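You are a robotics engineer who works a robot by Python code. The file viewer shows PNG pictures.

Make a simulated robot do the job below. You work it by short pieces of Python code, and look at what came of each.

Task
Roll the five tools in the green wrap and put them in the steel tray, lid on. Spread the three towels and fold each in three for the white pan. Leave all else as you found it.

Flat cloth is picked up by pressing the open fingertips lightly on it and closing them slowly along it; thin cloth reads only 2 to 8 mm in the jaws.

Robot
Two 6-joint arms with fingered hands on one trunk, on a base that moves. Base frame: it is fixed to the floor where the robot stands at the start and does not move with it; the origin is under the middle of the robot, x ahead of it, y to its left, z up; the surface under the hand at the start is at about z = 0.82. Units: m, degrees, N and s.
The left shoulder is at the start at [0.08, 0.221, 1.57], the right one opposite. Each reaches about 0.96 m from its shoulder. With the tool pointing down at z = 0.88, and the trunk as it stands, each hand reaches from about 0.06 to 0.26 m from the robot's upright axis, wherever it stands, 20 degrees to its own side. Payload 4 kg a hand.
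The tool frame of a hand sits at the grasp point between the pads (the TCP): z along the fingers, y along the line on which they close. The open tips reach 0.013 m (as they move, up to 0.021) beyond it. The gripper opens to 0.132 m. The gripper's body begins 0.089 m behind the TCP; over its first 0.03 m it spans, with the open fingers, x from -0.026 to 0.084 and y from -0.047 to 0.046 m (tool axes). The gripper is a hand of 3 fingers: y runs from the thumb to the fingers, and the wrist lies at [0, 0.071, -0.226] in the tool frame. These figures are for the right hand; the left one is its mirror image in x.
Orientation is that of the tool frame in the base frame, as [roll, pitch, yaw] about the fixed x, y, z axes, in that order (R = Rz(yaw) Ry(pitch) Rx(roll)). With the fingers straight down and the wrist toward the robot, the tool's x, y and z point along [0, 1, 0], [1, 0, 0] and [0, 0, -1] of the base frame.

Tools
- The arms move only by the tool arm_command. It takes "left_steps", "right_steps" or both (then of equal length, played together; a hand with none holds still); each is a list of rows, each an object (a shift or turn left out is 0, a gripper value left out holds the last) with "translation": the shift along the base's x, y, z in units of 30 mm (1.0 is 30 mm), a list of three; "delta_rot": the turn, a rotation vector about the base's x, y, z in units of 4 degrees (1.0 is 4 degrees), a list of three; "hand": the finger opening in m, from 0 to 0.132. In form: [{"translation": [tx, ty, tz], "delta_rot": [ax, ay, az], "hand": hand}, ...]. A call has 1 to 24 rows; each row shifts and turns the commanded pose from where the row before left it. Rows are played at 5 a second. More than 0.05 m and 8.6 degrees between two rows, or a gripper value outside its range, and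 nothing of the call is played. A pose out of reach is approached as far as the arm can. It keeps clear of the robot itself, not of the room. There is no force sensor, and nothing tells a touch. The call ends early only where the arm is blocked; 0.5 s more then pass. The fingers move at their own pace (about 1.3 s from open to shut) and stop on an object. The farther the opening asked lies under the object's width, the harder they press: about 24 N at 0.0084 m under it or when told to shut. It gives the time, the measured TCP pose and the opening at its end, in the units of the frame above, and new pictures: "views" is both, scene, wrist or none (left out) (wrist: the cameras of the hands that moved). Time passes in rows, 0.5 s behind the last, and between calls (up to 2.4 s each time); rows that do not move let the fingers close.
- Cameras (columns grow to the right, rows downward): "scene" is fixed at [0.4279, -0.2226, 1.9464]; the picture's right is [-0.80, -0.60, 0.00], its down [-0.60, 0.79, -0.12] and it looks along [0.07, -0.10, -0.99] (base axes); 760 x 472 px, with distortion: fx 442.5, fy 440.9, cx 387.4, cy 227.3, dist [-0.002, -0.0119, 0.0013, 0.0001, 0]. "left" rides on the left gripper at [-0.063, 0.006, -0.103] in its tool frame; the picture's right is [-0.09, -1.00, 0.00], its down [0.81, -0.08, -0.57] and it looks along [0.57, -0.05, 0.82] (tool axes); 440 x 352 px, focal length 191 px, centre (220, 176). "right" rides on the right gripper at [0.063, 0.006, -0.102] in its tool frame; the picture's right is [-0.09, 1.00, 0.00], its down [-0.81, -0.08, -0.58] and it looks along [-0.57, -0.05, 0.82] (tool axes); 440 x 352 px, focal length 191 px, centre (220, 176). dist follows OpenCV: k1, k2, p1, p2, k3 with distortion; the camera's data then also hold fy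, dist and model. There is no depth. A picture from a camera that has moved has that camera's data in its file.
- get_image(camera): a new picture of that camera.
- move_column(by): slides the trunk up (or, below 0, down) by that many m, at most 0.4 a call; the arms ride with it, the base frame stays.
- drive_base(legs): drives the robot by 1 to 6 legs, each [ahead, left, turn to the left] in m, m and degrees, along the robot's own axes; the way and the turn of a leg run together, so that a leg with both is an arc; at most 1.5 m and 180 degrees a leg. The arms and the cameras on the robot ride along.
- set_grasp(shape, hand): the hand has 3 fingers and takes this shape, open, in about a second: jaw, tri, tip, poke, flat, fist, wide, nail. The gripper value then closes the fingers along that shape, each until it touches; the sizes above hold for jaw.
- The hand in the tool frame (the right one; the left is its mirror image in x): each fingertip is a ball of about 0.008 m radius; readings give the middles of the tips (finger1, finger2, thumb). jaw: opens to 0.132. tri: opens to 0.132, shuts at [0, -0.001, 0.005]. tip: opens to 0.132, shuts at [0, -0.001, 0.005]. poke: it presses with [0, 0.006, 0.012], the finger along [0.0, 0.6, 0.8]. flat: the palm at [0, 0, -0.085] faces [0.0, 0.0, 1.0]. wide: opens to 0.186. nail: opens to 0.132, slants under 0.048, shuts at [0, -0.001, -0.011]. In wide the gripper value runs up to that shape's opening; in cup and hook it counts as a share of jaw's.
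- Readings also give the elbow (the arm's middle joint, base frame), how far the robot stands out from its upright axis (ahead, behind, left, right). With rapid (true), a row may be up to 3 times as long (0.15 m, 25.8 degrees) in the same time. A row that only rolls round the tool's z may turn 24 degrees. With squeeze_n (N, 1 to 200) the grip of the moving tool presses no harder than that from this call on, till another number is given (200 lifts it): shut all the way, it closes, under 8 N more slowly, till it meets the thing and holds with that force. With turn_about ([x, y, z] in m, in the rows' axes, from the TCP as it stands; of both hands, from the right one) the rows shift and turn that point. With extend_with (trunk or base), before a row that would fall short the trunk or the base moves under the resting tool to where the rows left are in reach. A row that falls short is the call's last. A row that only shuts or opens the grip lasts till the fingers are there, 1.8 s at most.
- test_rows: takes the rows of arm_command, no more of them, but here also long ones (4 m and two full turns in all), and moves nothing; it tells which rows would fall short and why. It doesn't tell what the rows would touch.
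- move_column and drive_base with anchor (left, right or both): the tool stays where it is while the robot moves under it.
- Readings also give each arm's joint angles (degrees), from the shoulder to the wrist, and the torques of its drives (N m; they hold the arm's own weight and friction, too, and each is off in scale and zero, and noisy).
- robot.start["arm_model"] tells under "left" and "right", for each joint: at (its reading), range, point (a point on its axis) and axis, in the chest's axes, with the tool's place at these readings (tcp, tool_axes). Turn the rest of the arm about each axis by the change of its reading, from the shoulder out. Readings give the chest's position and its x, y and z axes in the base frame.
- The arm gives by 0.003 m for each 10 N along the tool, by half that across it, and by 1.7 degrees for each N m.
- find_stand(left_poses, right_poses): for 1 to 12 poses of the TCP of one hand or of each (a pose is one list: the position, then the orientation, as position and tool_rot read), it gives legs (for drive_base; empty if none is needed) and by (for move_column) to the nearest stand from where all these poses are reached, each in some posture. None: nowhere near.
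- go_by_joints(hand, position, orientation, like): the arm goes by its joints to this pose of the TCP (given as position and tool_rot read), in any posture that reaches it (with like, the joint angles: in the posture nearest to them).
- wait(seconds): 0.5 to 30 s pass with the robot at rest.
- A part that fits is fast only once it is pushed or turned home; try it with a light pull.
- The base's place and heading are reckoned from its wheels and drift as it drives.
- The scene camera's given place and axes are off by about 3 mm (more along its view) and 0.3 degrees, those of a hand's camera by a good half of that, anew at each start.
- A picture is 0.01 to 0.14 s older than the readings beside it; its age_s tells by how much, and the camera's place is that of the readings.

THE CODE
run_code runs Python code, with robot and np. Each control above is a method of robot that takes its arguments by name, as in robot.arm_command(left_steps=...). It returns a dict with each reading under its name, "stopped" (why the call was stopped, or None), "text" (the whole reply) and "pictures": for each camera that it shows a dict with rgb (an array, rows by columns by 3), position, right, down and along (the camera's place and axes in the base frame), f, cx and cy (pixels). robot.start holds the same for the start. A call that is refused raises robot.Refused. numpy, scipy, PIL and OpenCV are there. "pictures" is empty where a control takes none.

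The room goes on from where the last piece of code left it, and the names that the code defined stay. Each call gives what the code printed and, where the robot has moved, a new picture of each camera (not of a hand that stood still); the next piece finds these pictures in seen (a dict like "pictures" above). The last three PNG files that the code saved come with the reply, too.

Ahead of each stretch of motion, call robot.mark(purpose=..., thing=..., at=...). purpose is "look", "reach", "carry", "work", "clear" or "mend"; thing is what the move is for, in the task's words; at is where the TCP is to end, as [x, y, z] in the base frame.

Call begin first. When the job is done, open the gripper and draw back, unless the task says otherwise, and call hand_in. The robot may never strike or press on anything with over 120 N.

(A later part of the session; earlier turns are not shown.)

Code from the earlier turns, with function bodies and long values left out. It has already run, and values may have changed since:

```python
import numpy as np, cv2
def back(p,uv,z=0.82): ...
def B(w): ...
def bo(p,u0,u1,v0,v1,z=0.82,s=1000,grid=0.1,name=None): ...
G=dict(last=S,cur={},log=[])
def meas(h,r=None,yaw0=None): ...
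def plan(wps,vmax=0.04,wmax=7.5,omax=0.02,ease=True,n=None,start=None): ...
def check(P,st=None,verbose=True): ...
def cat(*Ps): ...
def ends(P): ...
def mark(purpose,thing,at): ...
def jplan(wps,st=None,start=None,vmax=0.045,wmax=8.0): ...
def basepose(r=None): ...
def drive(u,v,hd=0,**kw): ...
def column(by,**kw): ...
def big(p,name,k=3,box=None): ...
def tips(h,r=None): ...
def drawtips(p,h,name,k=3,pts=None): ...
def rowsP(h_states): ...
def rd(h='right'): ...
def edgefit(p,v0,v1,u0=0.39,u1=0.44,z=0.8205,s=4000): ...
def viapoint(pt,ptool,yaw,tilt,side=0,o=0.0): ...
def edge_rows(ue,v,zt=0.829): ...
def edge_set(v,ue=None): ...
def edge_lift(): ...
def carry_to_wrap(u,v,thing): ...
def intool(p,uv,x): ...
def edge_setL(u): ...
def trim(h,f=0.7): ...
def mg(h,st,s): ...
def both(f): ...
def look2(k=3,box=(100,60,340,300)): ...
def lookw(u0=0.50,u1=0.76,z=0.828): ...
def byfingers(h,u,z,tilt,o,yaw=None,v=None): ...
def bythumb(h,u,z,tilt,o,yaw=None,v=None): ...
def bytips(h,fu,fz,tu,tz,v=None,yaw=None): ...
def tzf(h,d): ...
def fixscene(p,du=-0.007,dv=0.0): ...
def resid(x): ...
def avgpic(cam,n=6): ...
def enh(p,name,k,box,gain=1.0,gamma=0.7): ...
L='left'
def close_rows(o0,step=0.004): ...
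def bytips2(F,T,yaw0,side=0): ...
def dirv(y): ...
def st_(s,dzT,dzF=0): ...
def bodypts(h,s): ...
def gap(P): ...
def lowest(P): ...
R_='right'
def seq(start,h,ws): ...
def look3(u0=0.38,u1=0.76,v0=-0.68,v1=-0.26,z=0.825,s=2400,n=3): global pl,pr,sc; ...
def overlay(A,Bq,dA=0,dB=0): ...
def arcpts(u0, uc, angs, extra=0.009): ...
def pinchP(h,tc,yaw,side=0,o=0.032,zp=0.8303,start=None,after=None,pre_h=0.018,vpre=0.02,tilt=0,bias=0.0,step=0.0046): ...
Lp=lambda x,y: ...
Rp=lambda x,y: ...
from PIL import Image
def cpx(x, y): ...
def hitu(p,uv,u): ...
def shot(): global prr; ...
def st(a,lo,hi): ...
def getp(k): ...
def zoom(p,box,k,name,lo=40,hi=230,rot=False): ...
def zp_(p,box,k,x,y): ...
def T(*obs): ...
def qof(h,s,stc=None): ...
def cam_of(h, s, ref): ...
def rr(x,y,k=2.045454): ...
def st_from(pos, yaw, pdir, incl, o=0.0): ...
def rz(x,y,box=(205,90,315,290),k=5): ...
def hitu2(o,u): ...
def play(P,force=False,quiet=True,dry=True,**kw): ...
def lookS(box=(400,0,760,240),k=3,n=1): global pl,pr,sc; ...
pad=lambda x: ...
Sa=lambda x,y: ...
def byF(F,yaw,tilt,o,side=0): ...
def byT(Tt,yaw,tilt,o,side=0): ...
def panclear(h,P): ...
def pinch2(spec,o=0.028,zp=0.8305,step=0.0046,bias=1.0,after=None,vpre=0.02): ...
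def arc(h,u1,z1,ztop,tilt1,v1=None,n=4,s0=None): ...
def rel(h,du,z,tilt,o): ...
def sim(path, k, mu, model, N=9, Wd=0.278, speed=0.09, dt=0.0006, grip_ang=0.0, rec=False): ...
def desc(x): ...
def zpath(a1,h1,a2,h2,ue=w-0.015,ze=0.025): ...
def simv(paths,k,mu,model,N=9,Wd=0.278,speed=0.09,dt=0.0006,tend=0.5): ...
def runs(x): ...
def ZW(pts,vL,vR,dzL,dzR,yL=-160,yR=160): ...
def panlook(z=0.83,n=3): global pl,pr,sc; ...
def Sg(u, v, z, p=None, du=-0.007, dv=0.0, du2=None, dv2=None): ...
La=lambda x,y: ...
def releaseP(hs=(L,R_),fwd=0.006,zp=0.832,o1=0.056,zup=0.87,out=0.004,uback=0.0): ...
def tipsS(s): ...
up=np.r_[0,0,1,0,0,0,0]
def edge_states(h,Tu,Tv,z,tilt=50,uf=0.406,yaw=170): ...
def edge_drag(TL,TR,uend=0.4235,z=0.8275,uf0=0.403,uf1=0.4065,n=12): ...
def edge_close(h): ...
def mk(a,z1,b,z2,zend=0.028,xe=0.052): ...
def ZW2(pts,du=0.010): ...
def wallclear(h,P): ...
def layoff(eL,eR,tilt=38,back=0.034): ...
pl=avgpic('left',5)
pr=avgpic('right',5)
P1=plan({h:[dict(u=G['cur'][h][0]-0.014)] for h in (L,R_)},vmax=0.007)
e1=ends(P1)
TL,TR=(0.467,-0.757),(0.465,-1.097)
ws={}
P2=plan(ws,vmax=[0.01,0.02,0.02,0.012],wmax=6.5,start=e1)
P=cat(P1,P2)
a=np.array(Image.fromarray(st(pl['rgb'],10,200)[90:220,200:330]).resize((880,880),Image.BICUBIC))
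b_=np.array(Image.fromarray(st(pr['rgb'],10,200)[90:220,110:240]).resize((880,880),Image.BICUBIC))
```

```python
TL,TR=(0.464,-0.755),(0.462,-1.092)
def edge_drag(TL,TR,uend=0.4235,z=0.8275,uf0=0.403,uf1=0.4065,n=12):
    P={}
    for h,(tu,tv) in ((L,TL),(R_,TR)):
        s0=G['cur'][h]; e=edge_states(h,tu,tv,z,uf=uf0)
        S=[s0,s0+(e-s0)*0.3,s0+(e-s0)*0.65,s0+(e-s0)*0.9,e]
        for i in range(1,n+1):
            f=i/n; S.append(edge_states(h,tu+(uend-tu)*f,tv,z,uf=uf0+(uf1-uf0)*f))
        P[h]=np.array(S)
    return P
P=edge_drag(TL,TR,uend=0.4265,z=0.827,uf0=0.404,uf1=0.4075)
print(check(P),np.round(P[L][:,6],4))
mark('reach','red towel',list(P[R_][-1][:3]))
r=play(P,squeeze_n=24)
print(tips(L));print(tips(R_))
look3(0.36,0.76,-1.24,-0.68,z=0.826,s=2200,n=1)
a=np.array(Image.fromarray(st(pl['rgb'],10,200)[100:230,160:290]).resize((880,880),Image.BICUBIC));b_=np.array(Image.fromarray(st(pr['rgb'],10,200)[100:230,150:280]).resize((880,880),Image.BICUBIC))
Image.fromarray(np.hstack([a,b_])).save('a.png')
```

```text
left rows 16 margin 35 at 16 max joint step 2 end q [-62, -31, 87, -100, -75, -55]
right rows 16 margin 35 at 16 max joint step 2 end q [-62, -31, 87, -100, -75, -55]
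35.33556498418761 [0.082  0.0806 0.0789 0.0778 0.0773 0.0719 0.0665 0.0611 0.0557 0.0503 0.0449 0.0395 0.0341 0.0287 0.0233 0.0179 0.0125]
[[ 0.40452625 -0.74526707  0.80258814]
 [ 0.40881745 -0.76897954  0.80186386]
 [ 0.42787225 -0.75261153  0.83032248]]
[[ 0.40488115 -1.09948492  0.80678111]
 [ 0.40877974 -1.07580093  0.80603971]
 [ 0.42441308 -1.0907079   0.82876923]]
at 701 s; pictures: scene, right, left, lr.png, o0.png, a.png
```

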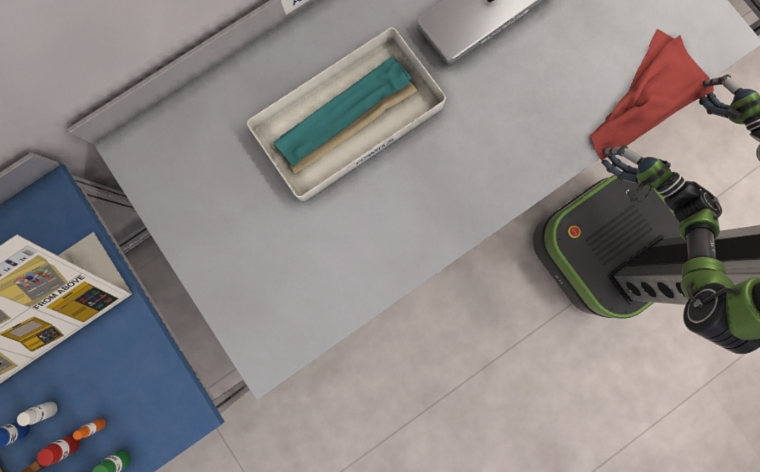

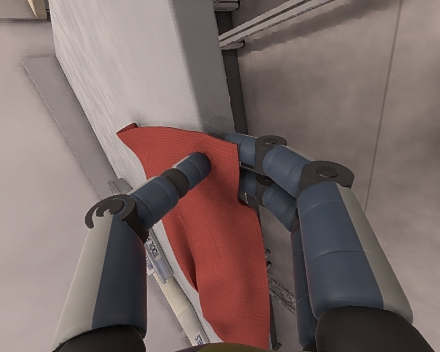

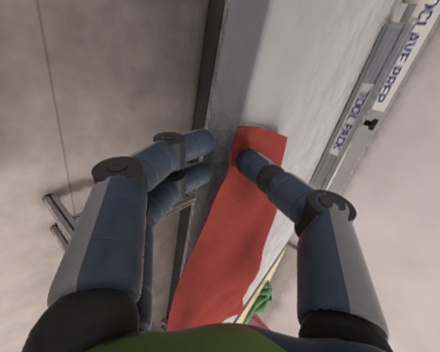

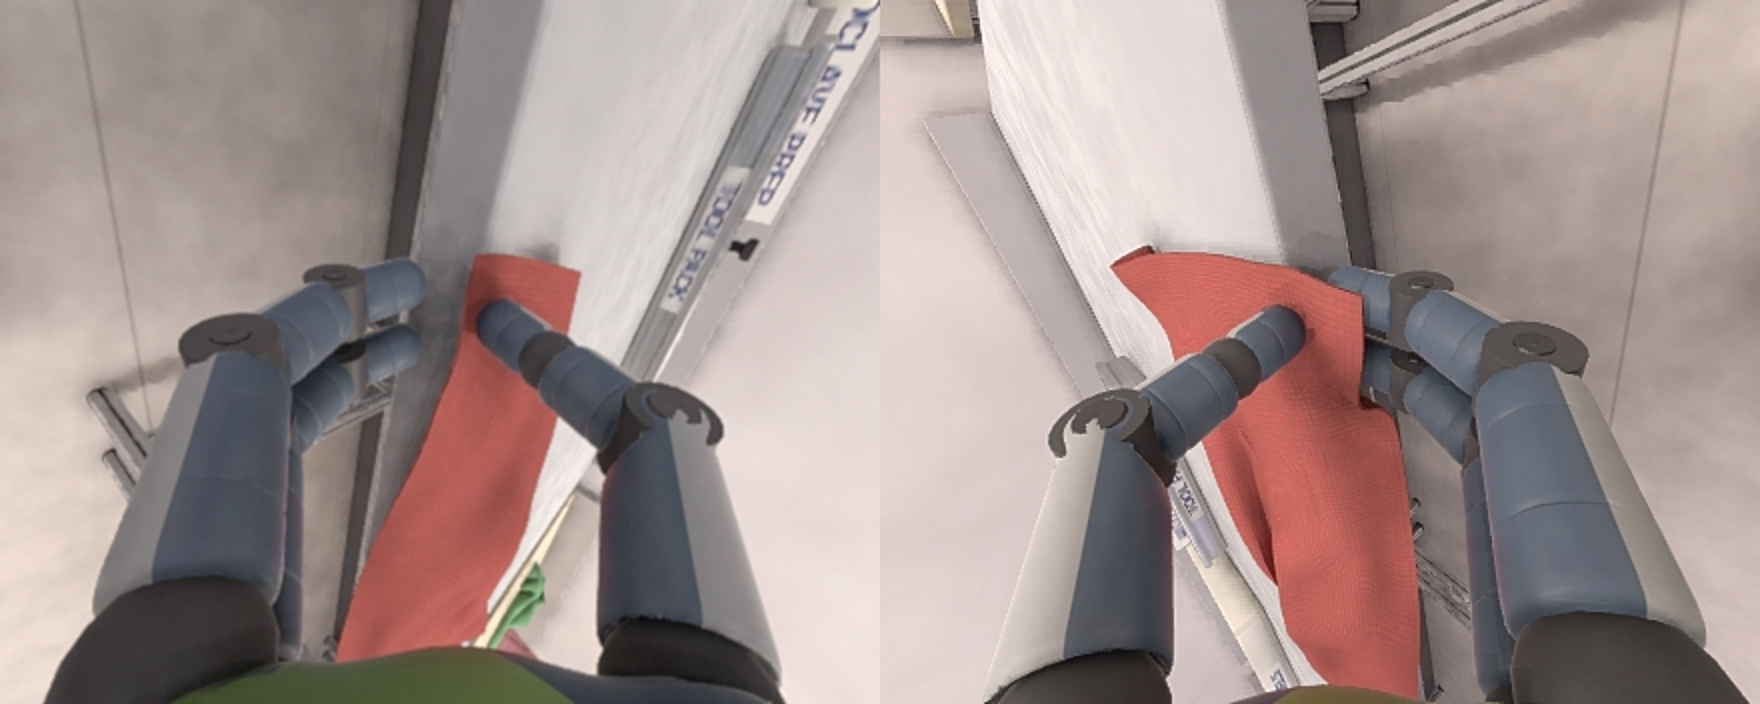

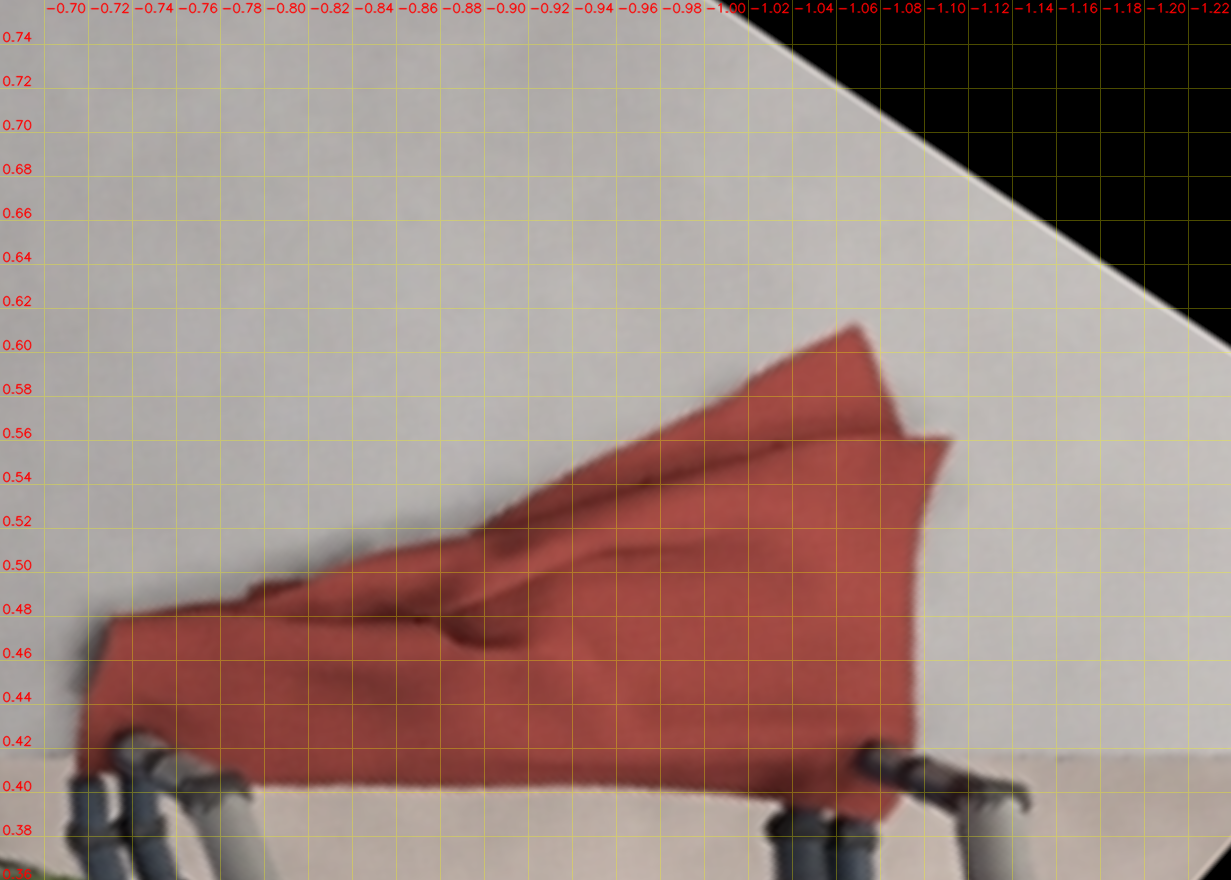

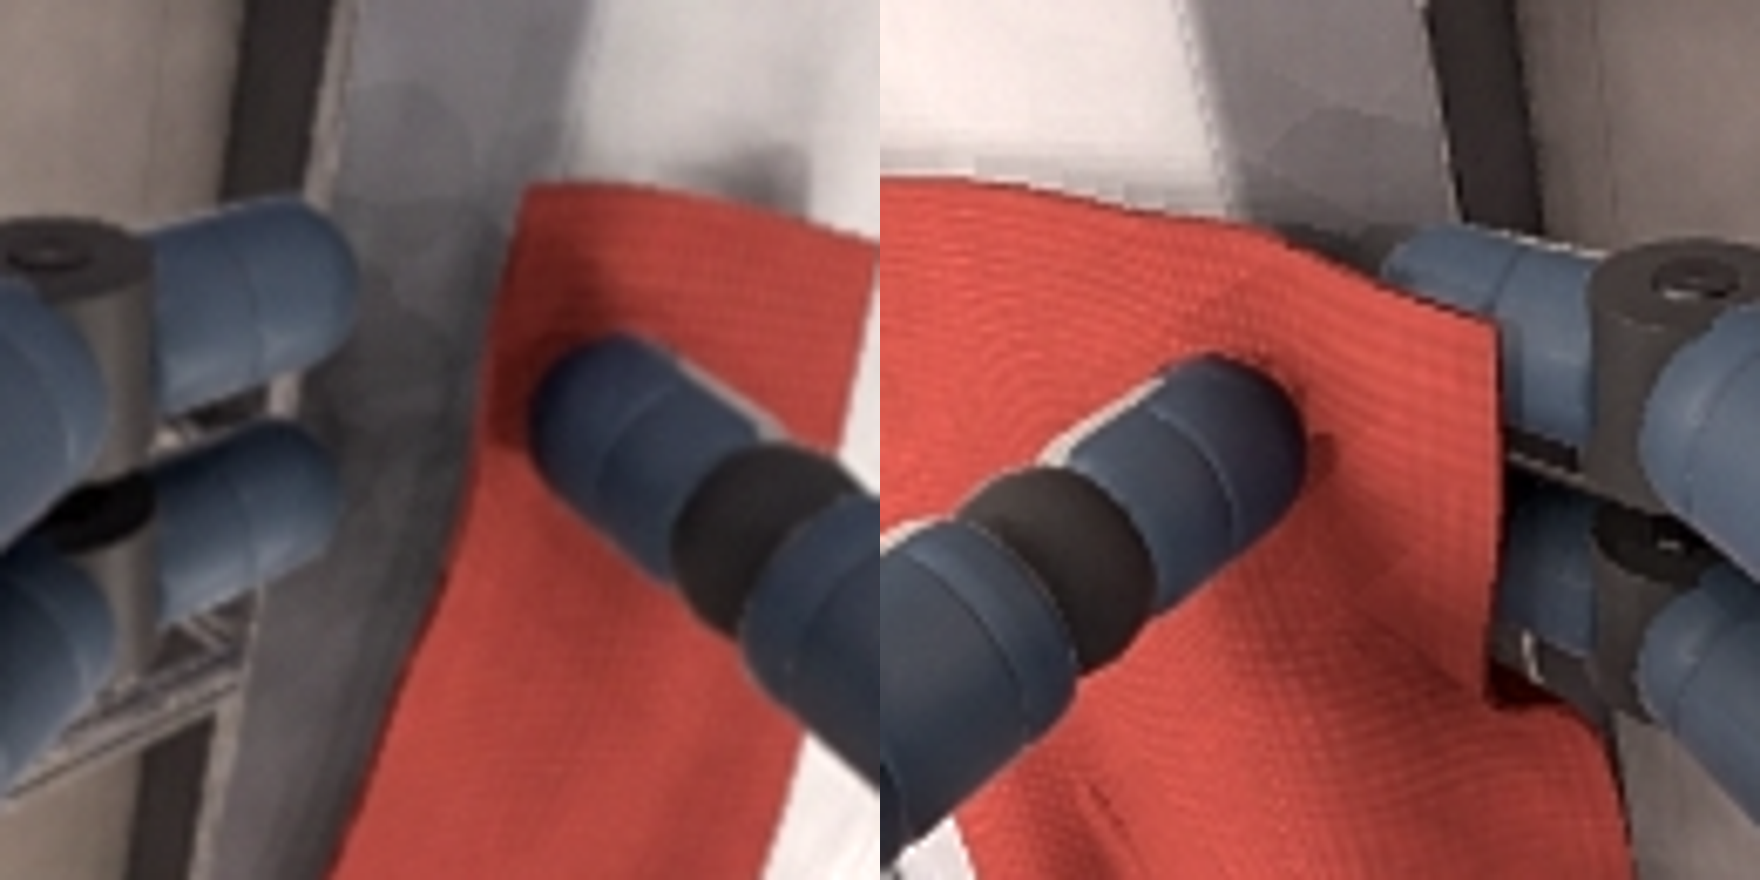

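```python
def restroke(h,tv,u1,uend=0.4265,uf=0.406):
    s=G['cur'][h]; yw=s[3]
    S=[s,s+np.r_[-0.001,0,0.008,0,0,0,0],byT([0.427,tv,0.848],yw,50,0.022),byT([0.434,tv,0.853],yw,50,0.034),edge_states(h,u1-0.001,tv,0.849,uf=uf-0.001),edge_states(h,u1,tv,0.840,uf=uf-0.001),edge_states(h,u1,tv,0.832,uf=uf-0.001),edge_states(h,u1,tv,0.827,uf=uf-0.001),edge_states(h,u1,tv,0.827,uf=uf-0.001)]
    S+=[edge_states(h,u,tv,0.827,uf=uf) for u in np.linspace(u1,uend,7)[1:]]
    return {h:np.array(S)}
def edge_close(h,tv):
    s=G['cur'][h]; yw=s[3]
    S=[s,byT([0.4245,tv,0.8283],yw,50,0.009),byT([0.4225,tv,0.8295],yw,50,0.003),byT([0.4215,tv,0.830],yw,50,0.0)];S.append(S[-1])
    return {h:np.array(S)}
P=overlay(restroke(L,TL[1],0.443),edge_close(R_,TR[1]))
print(check(P))
mark('mend','red towel',list(P[L][-1][:3]))
r=play(P,squeeze_n=24)
print(tips(L));print(tips(R_),meas(R_)[6])
look3(0.36,0.76,-1.24,-0.68,z=0.826,s=2200,n=1)
a=np.array(Image.fromarray(st(pl['rgb'],10,200)[100:230,160:290]).resize((880,880),Image.BICUBIC));b_=np.array(Image.fromarray(st(pr['rgb'],10,200)[100:230,150:280]).resize((880,880),Image.BICUBIC))
Image.fromarray(np.hstack([a,b_])).save('a.png')
```

```text
left rows 14 margin 34 at 2 max joint step 3 end q [-62, -31, 87, -100, -75, -55]
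right rows 14 margin 34 at 3 max joint step 1 end q [-63, -32, 89, -99, -75, -56]
33.6297529231137
[[ 0.40697431 -0.74435366  0.80920904]
 [ 0.41042592 -0.76903182  0.80853483]
 [ 0.42562837 -0.75293434  0.83068898]]
[[ 0.40901895 -1.10133501  0.82358006]
 [ 0.41282237 -1.07804031  0.82312043]
 [ 0.41483722 -1.09029141  0.83242747]] 0.008
at 705 s; pictures: scene, right, lr.png, o0.png, a.png
```

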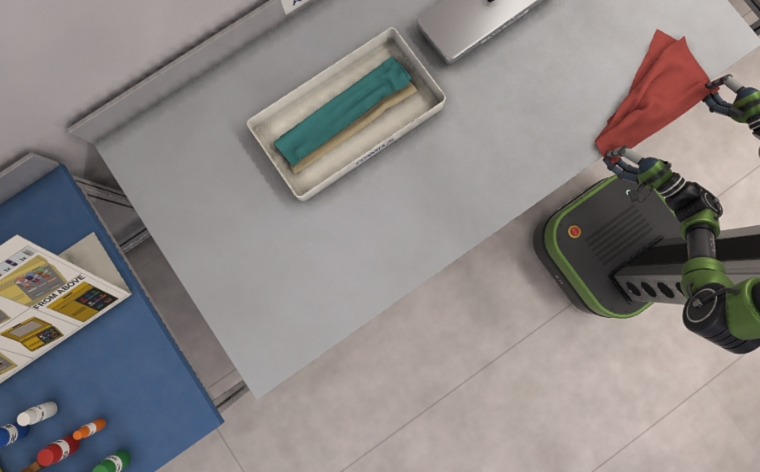

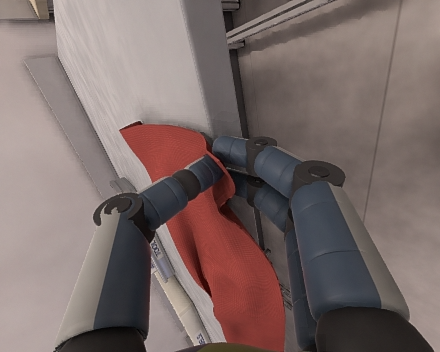

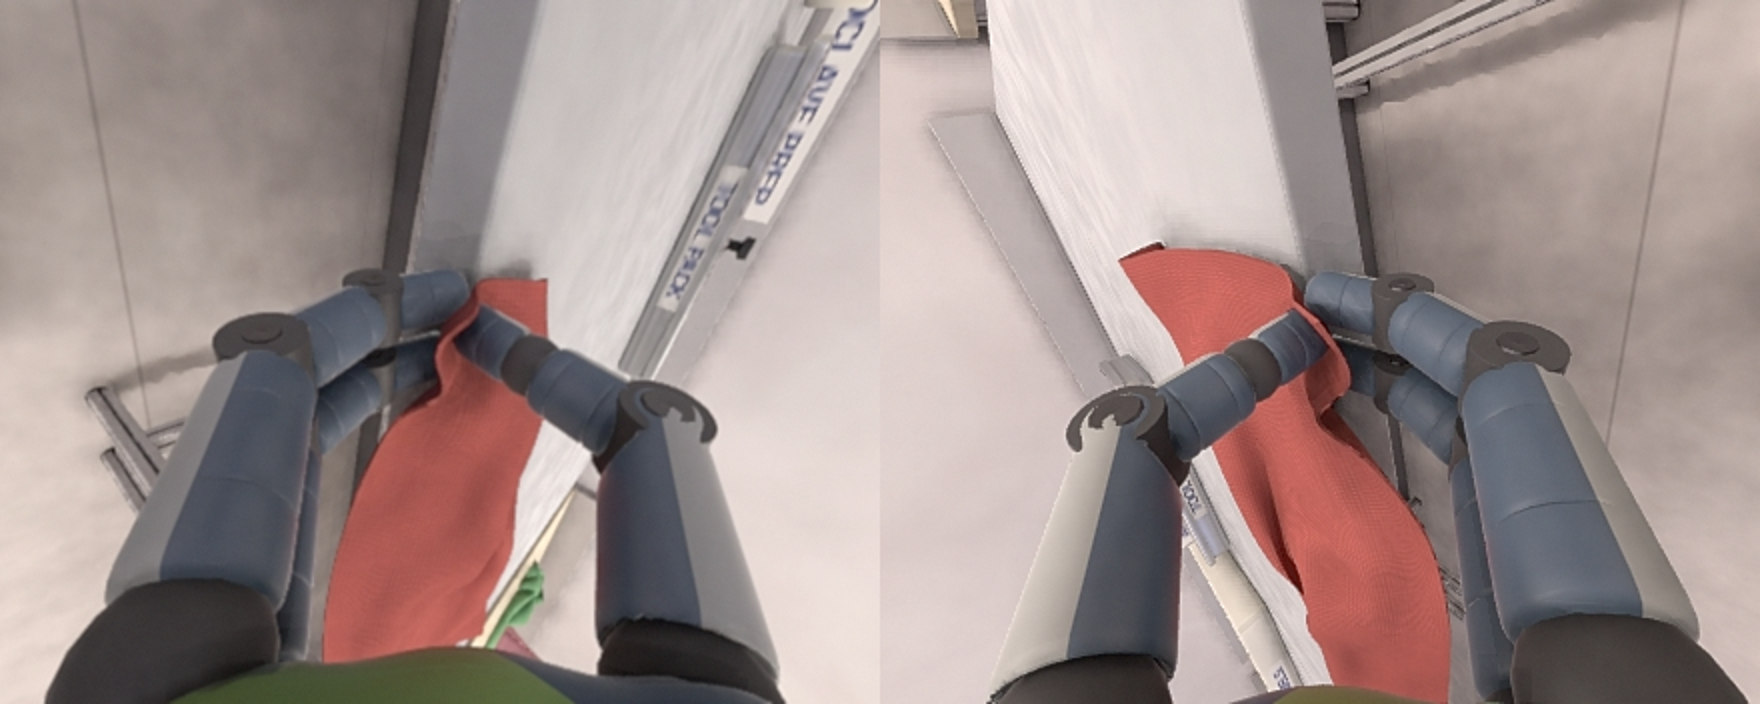

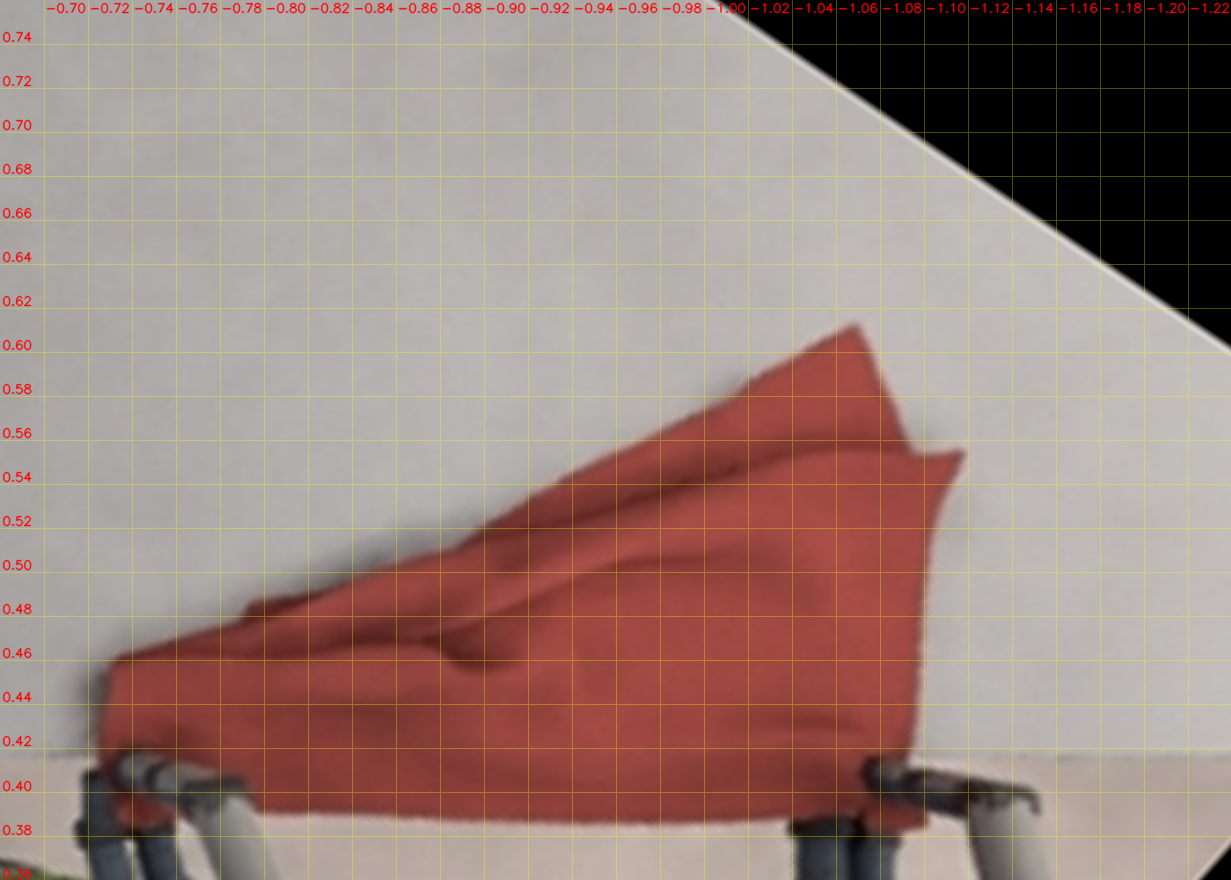

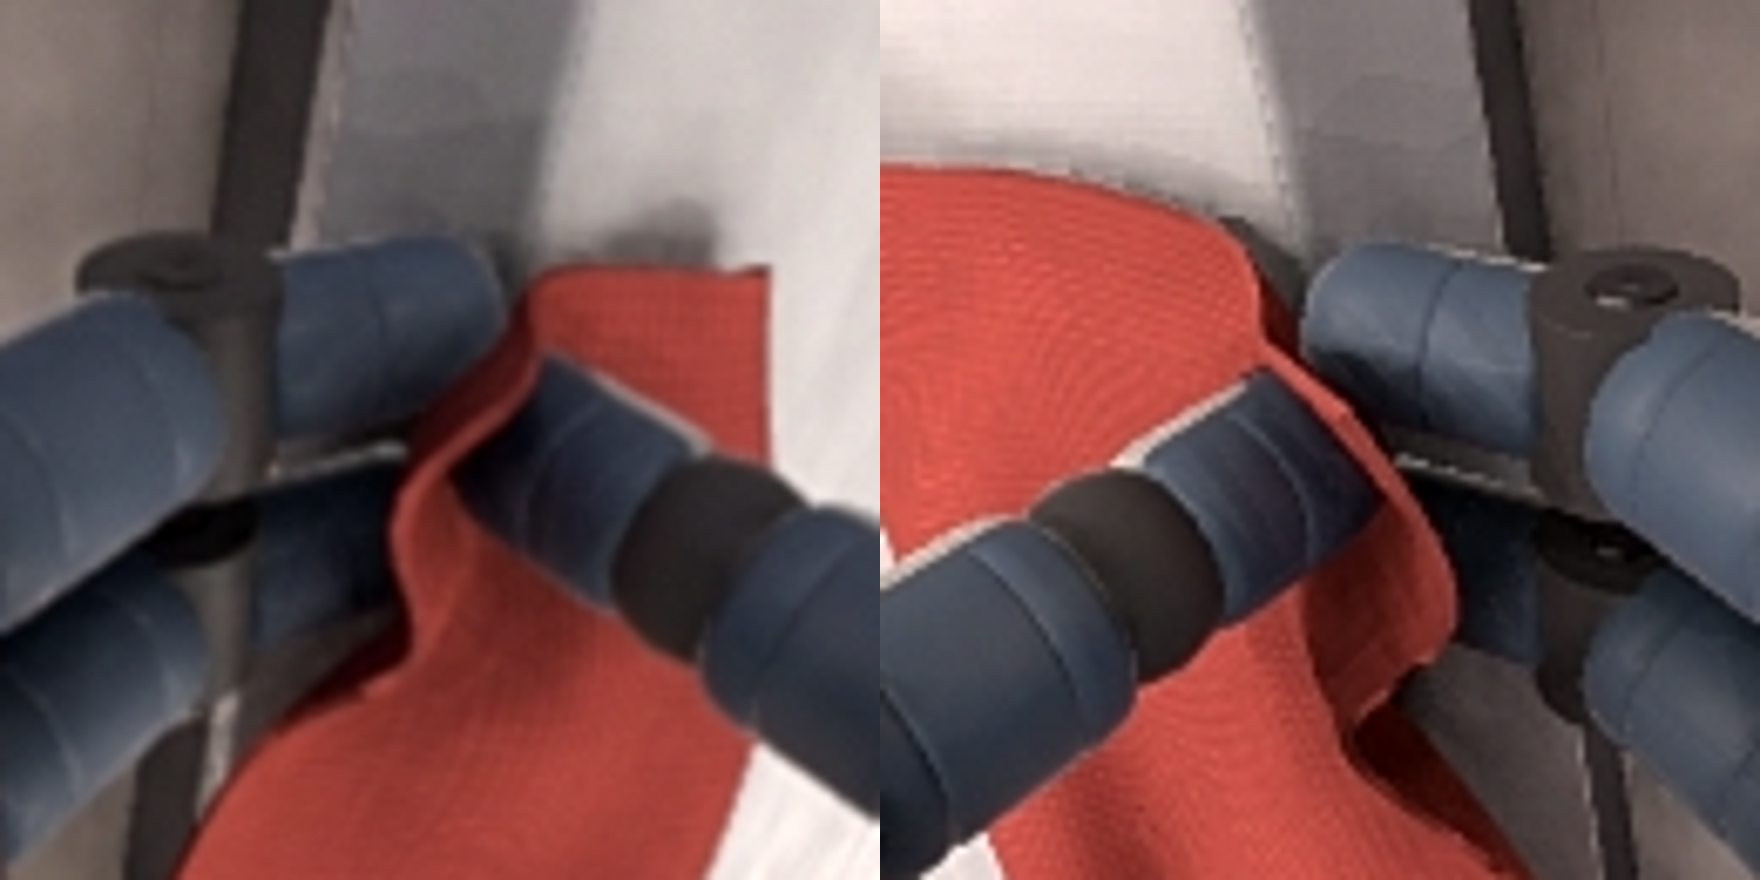

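```python
Pc=edge_close(L,TL[1]); Pc[R_]=np.repeat(G['cur'][R_][None],len(Pc[L]),0)
e=ends(Pc)
P2=plan({h:[dict(z=e[h][2]+0.02),dict(u=0.435,z=0.90,tilt=45),dict(u=0.47,z=0.97,tilt=40)] for h in (L,R_)},vmax=[0.008,0.016,0.025],start=e)
P=cat(Pc,P2); print(check(P))
mark('work','red towel',list(P[R_][-1][:3]))
r=play(P,squeeze_n=24)
print(meas(L),meas(R_)); print(r['left_fingertips'],r['right_fingertips'])
lookS(box=(540,0,760,180),k=6,n=1)
```

```text
left rows 15 margin 23 at 15 max joint step 9 end q [-36, -36, 124, -77, -46, -98]
right rows 15 margin 23 at 15 max joint step 9 end q [-35, -36, 124, -78, -46, -97]
22.99210437644109
[   0.46999098   -0.7543799     0.9701     -169.84153019   39.9997071     0.26108071    0.0023    ] [  0.46992839  -1.08797134   0.9677     170.04506637  40.29933394   0.3933532    0.008     ]
[[-0.0124, -0.0002, 0.0034], [0.012, 0.0014, 0.0031], [-0.0003, -0.0078, 0.0017]] [[0.0126, 0.0037, 0.002], [-0.011, 0.0043, 0.002], [0.0007, -0.0055, -0.0008]]
at 709 s; pictures: scene, right, left, lr.png, a.png
```

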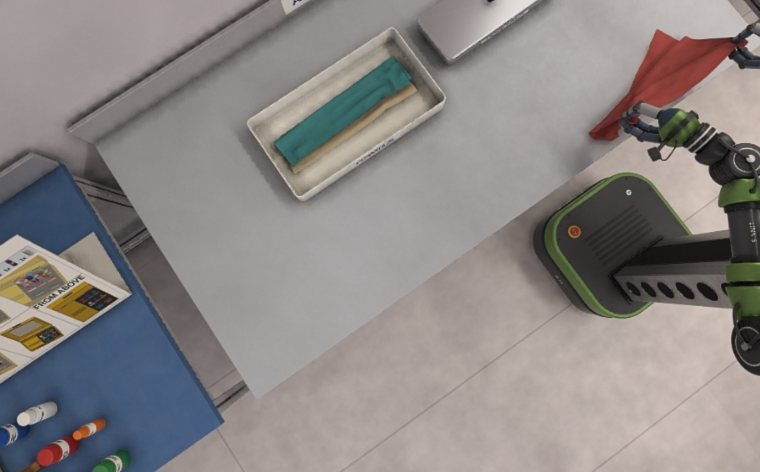

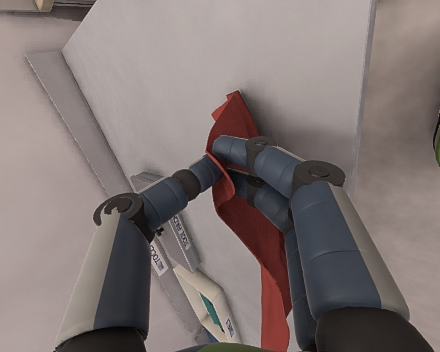

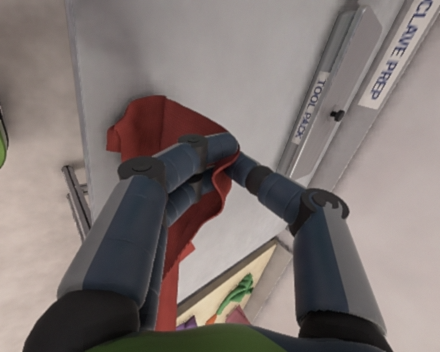

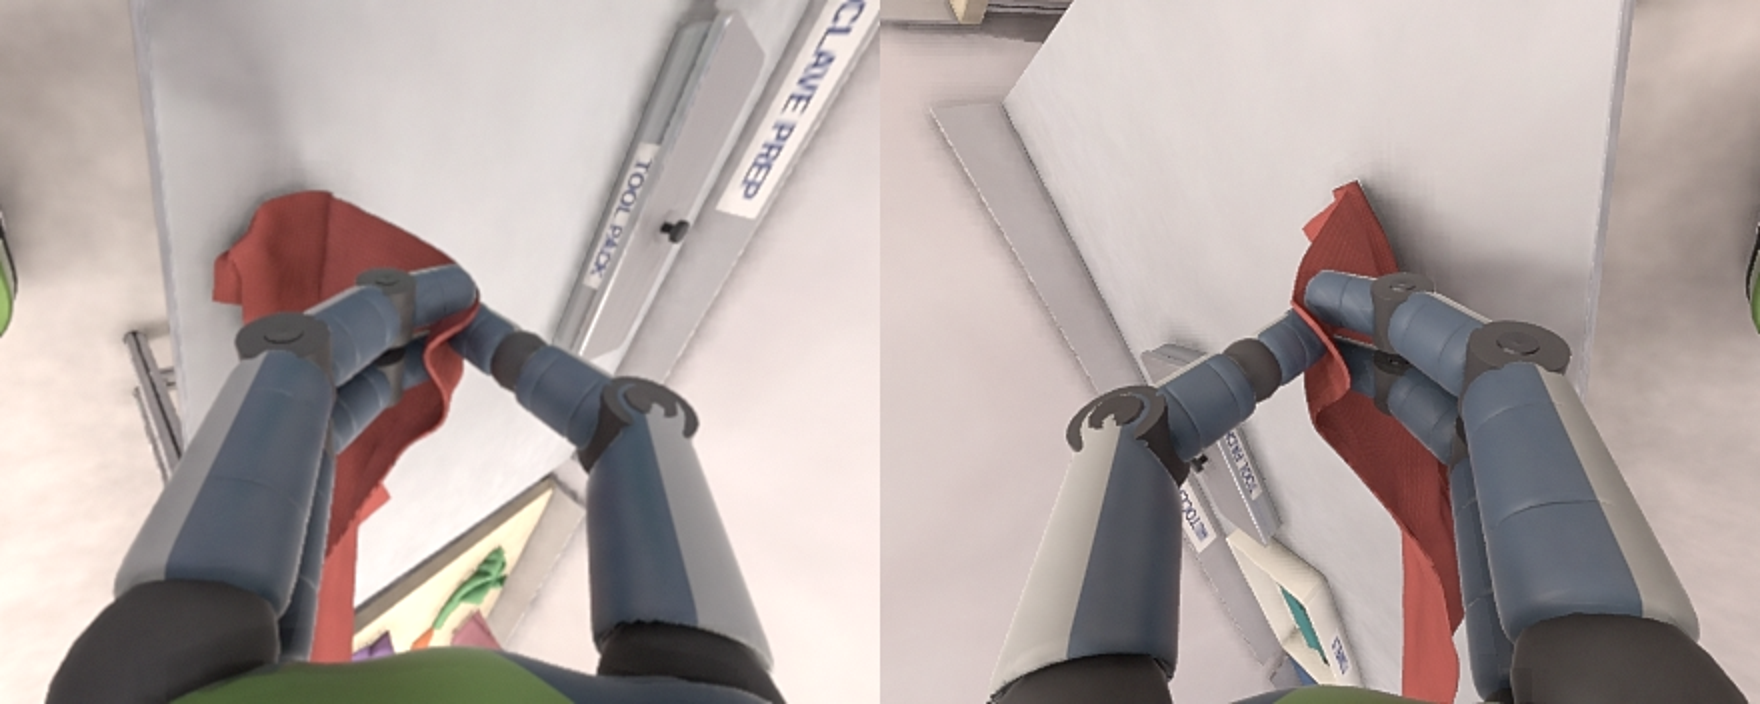

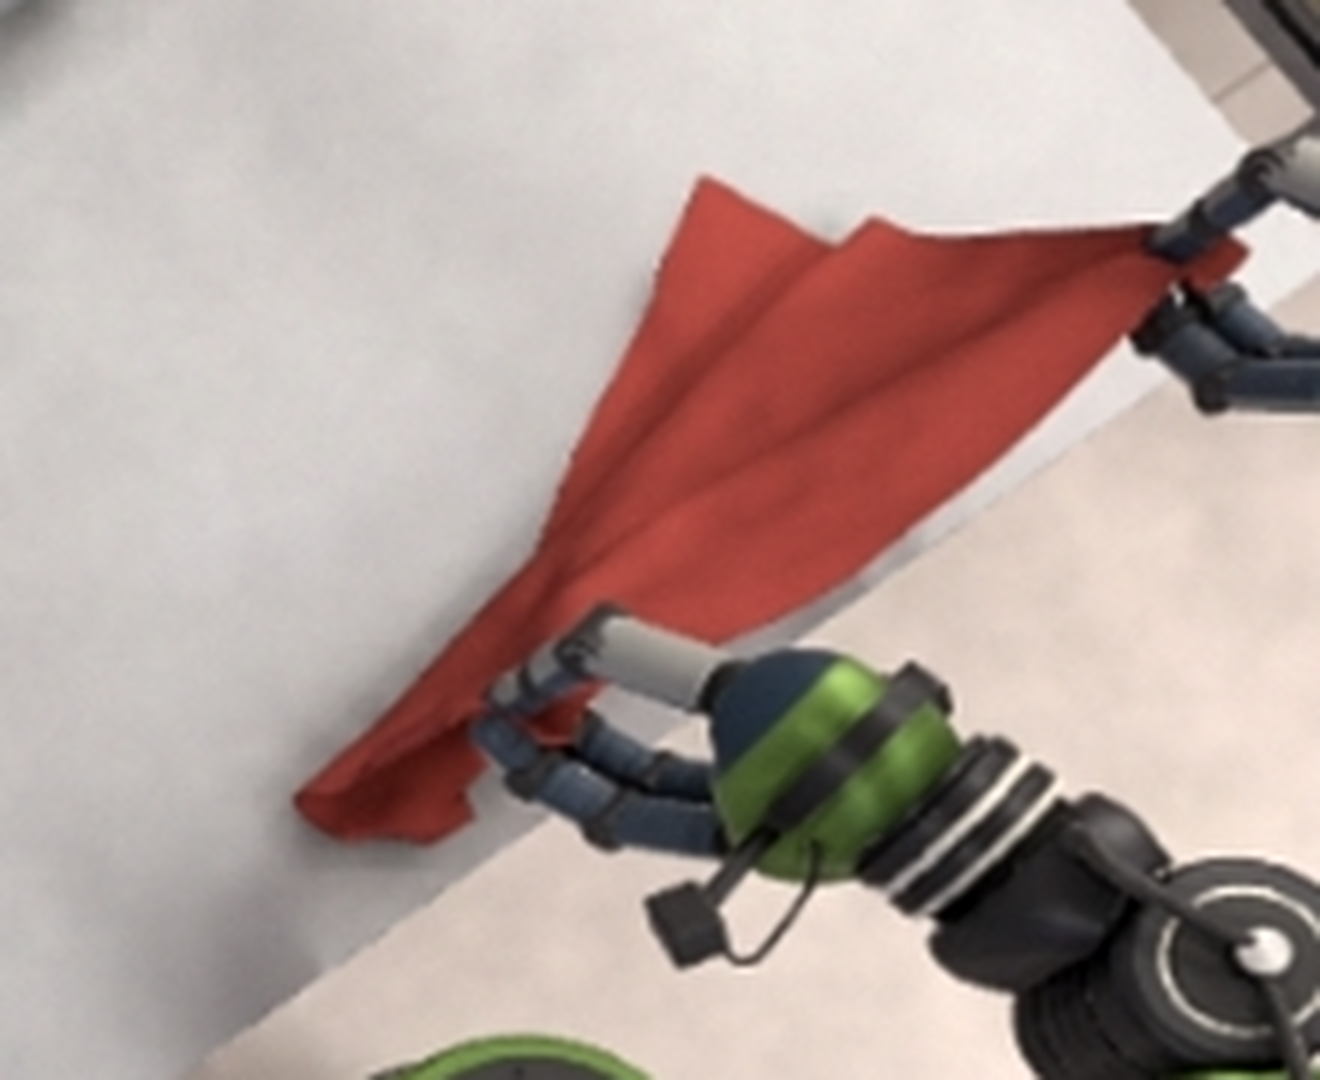

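```python
pts=[(0.54,1.05,32,166,0.006,0.0),(0.62,1.11,27,162,0.018,0.006),(0.68,1.14,25,160,0.026,0.012)]
P=plan({L:[[u,-0.755+a,z,-y,t,0,0] for u,z,t,y,a,c in pts],R_:[[u,-1.090+c,z,y,t,0,0] for u,z,t,y,a,c in pts]},vmax=0.03)
print(check(P),len(P[L]))
mark('work','red towel',list(P[R_][-1][:3]))
r=play(P,squeeze_n=24)
print(meas(L),meas(R_)); print(r['left_fingertips'],r['right_fingertips'])
lookS(box=(500,0,760,180),k=5,n=1)
```

```text
left rows 11 margin 14 at 5 max joint step 12 end q [-12, 11, 121, -30, -74, -156]
right rows 11 margin 14 at 5 max joint step 12 end q [-17, 13, 119, -35, -75, -152]
13.95678836091173 12
[   0.68039784   -0.72776498    1.1406     -160.04924068   24.99963376   -0.33101272    0.0022    ] [  0.67888076  -1.0761498    1.1397     159.98433727  25.09983649   0.22085547   0.0079    ]
[[-0.0125, -0.0007, 0.0028], [0.012, 0.0014, 0.0031], [-0.0003, -0.0078, 0.0017]] [[0.0126, 0.0037, 0.002], [-0.011, 0.0043, 0.002], [0.0007, -0.0055, -0.0008]]
at 714 s; pictures: scene, right, left, lr.png, a.png
```

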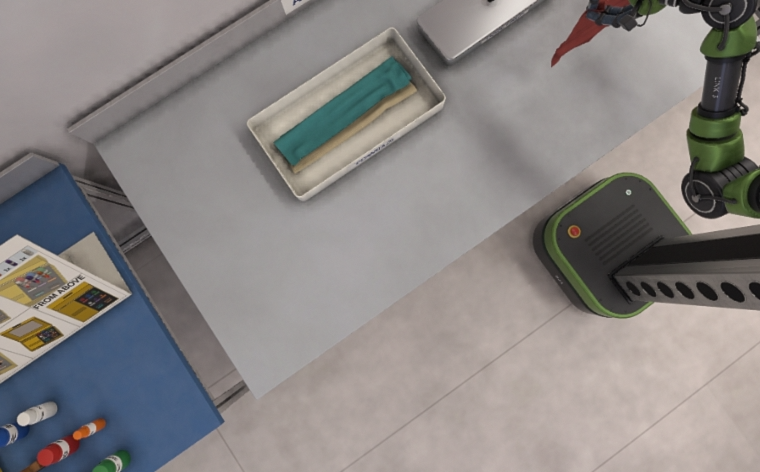

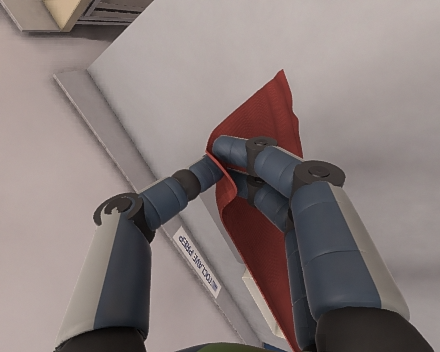

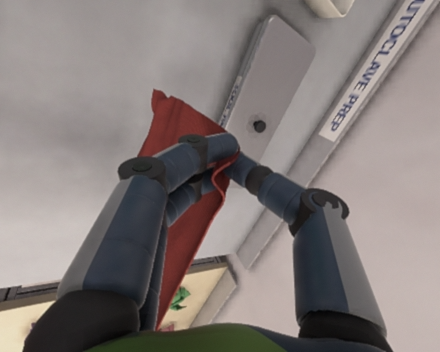

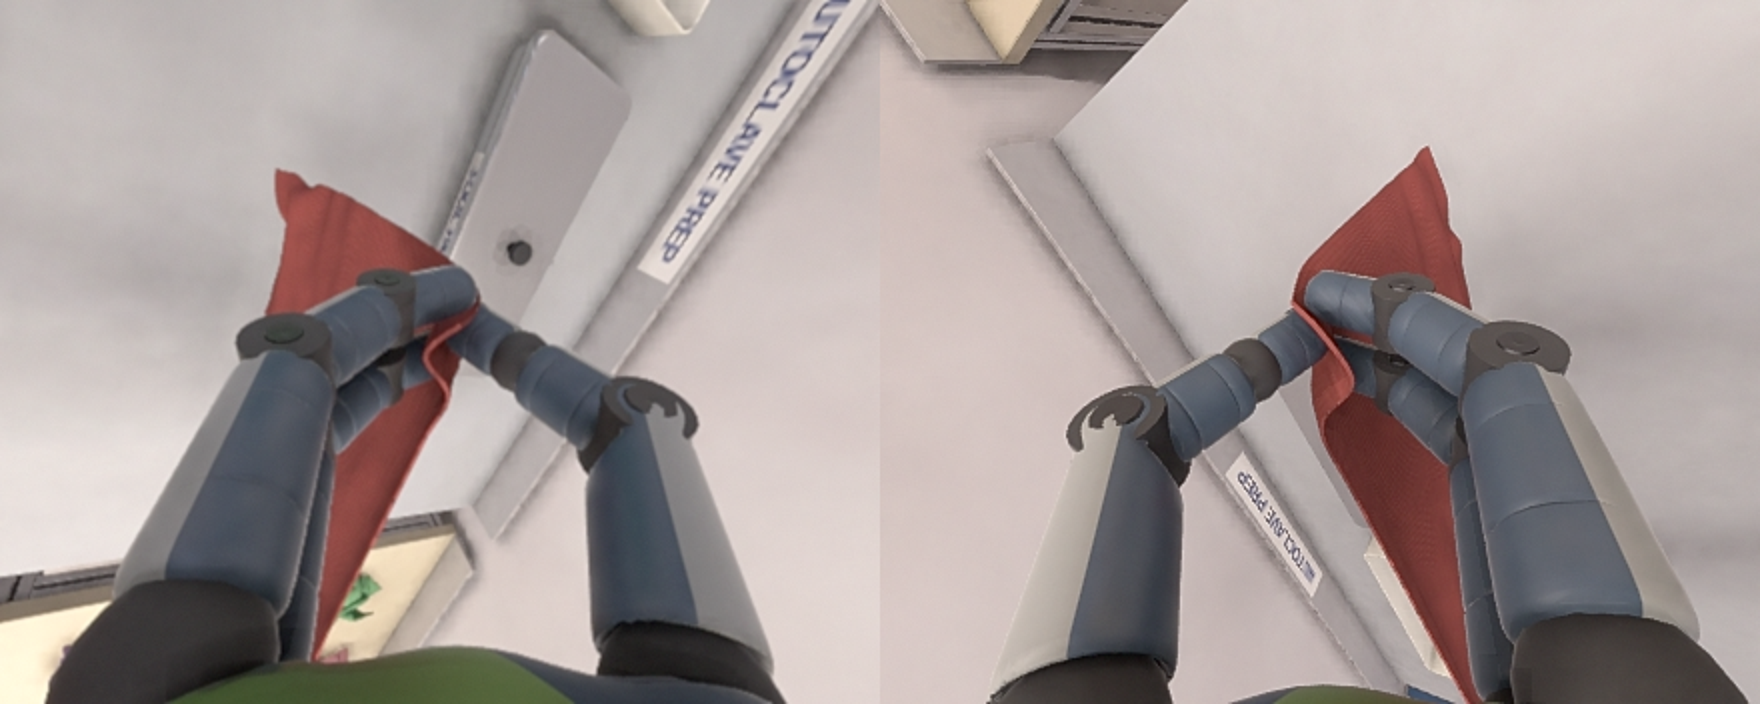

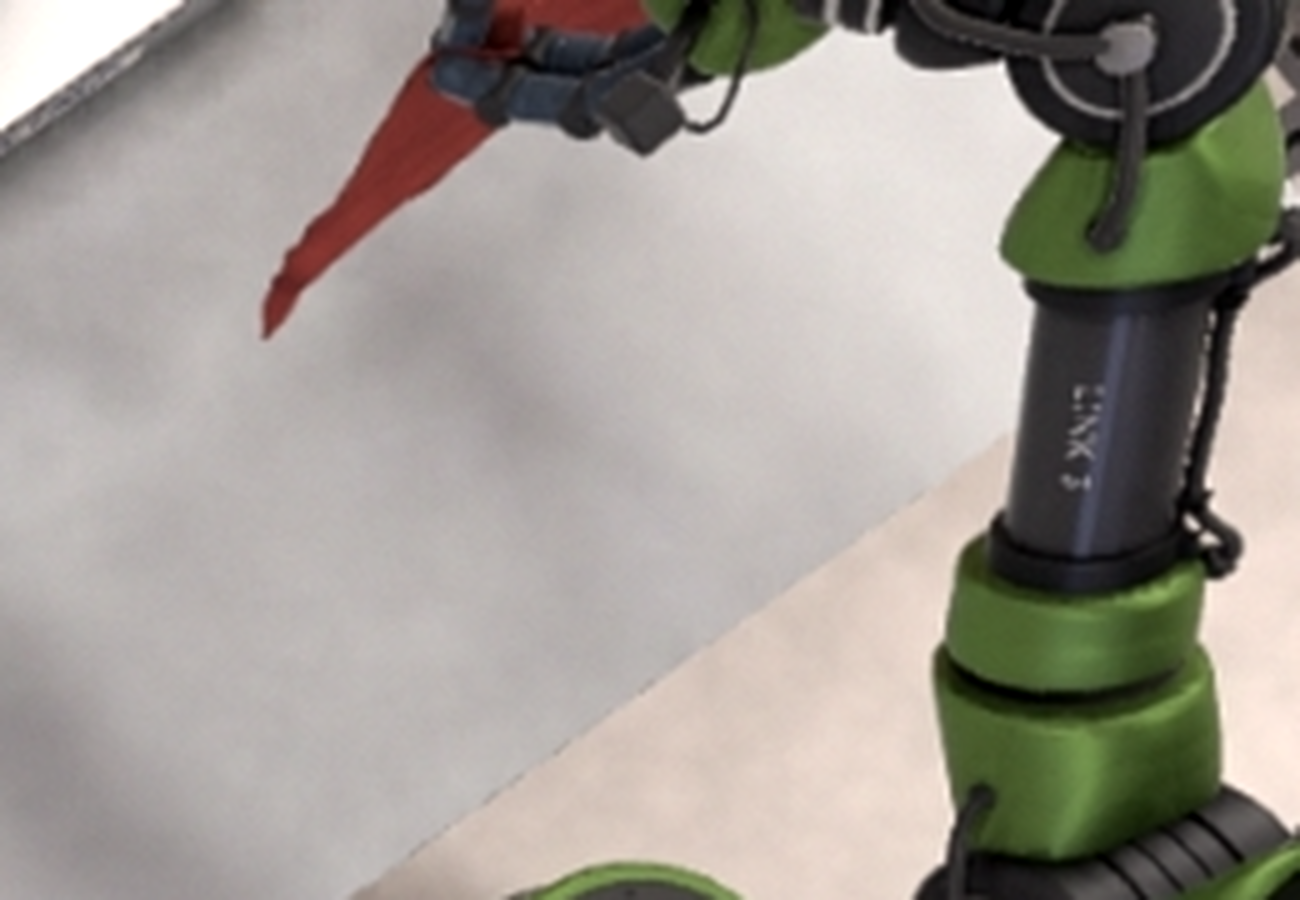

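```python
vl,vr=-0.728,-1.078
pts=[(0.725,1.10,26,160),(0.728,1.072,26,160),(0.69,1.035,27,160),(0.60,0.955,33,163),(0.51,0.895,41,167),(0.44,0.862,47,169),(0.416,0.838,50,170),(0.4135,0.828,50,170)]
P=plan({L:[[u,vl,z,-y,t,0,0] for u,z,t,y in pts],R_:[[u,vr,z,y,t,0,0] for u,z,t,y in pts]},vmax=[0.025,0.014,0.02,0.028,0.028,0.024,0.012,0.006])
def benchclear(h,P,ue=0.423):
    m=[]
    for s in P[h]:
        pts,r=bodypts(h,s); D=np.stack([np.maximum(0,ue-pts[:,0]),np.maximum(0,pts[:,2]-0.8205)],1)
        m.append((np.linalg.norm(D,axis=1)-r).min())
    return np.round(m,3)
print(check(P),len(P[L]),benchclear(L,P))
mark('work','red towel',list(P[R_][-1][:3]))
r=play(P,squeeze_n=24)
print(meas(L),meas(R_)); print(tips(L),tips(R_))
look3(0.36,0.76,-1.20,-0.64,z=0.824,s=2200,n=2)
```

```text
left rows 25 margin 16 at 0 max joint step 12 end q [-52, -35, 91, -107, -67, -53]
right rows 25 margin 20 at 0 max joint step 9 end q [-65, -30, 89, -98, -78, -58]
16.812356322669956 26 [0.302 0.294 0.277 0.262 0.249 0.236 0.222 0.209 0.195 0.178 0.16  0.141 0.123 0.106 0.09  0.074 0.061 0.049 0.039 0.029 0.02  0.012 0.004 0.    0.    0.   ]
[   0.41258657   -0.72671794    0.8284     -170.2093493    50.            0.            0.0022    ] [  0.412044    -1.07646672   0.8311     170.13240725  50.39957805   0.31376104   0.0079    ]
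[[ 0.41301805 -0.71395874  0.82713643]
 [ 0.41608051 -0.73829238  0.8253349 ]
 [ 0.41848174 -0.72570066  0.83304027]] [[ 0.40902508 -1.08874172  0.82701826]
 [ 0.41279071 -1.06544272  0.82647358]
 [ 0.41521623 -1.07711946  0.83517074]]
at 721 s; pictures: scene, right, left, lr.png, o0.png
```

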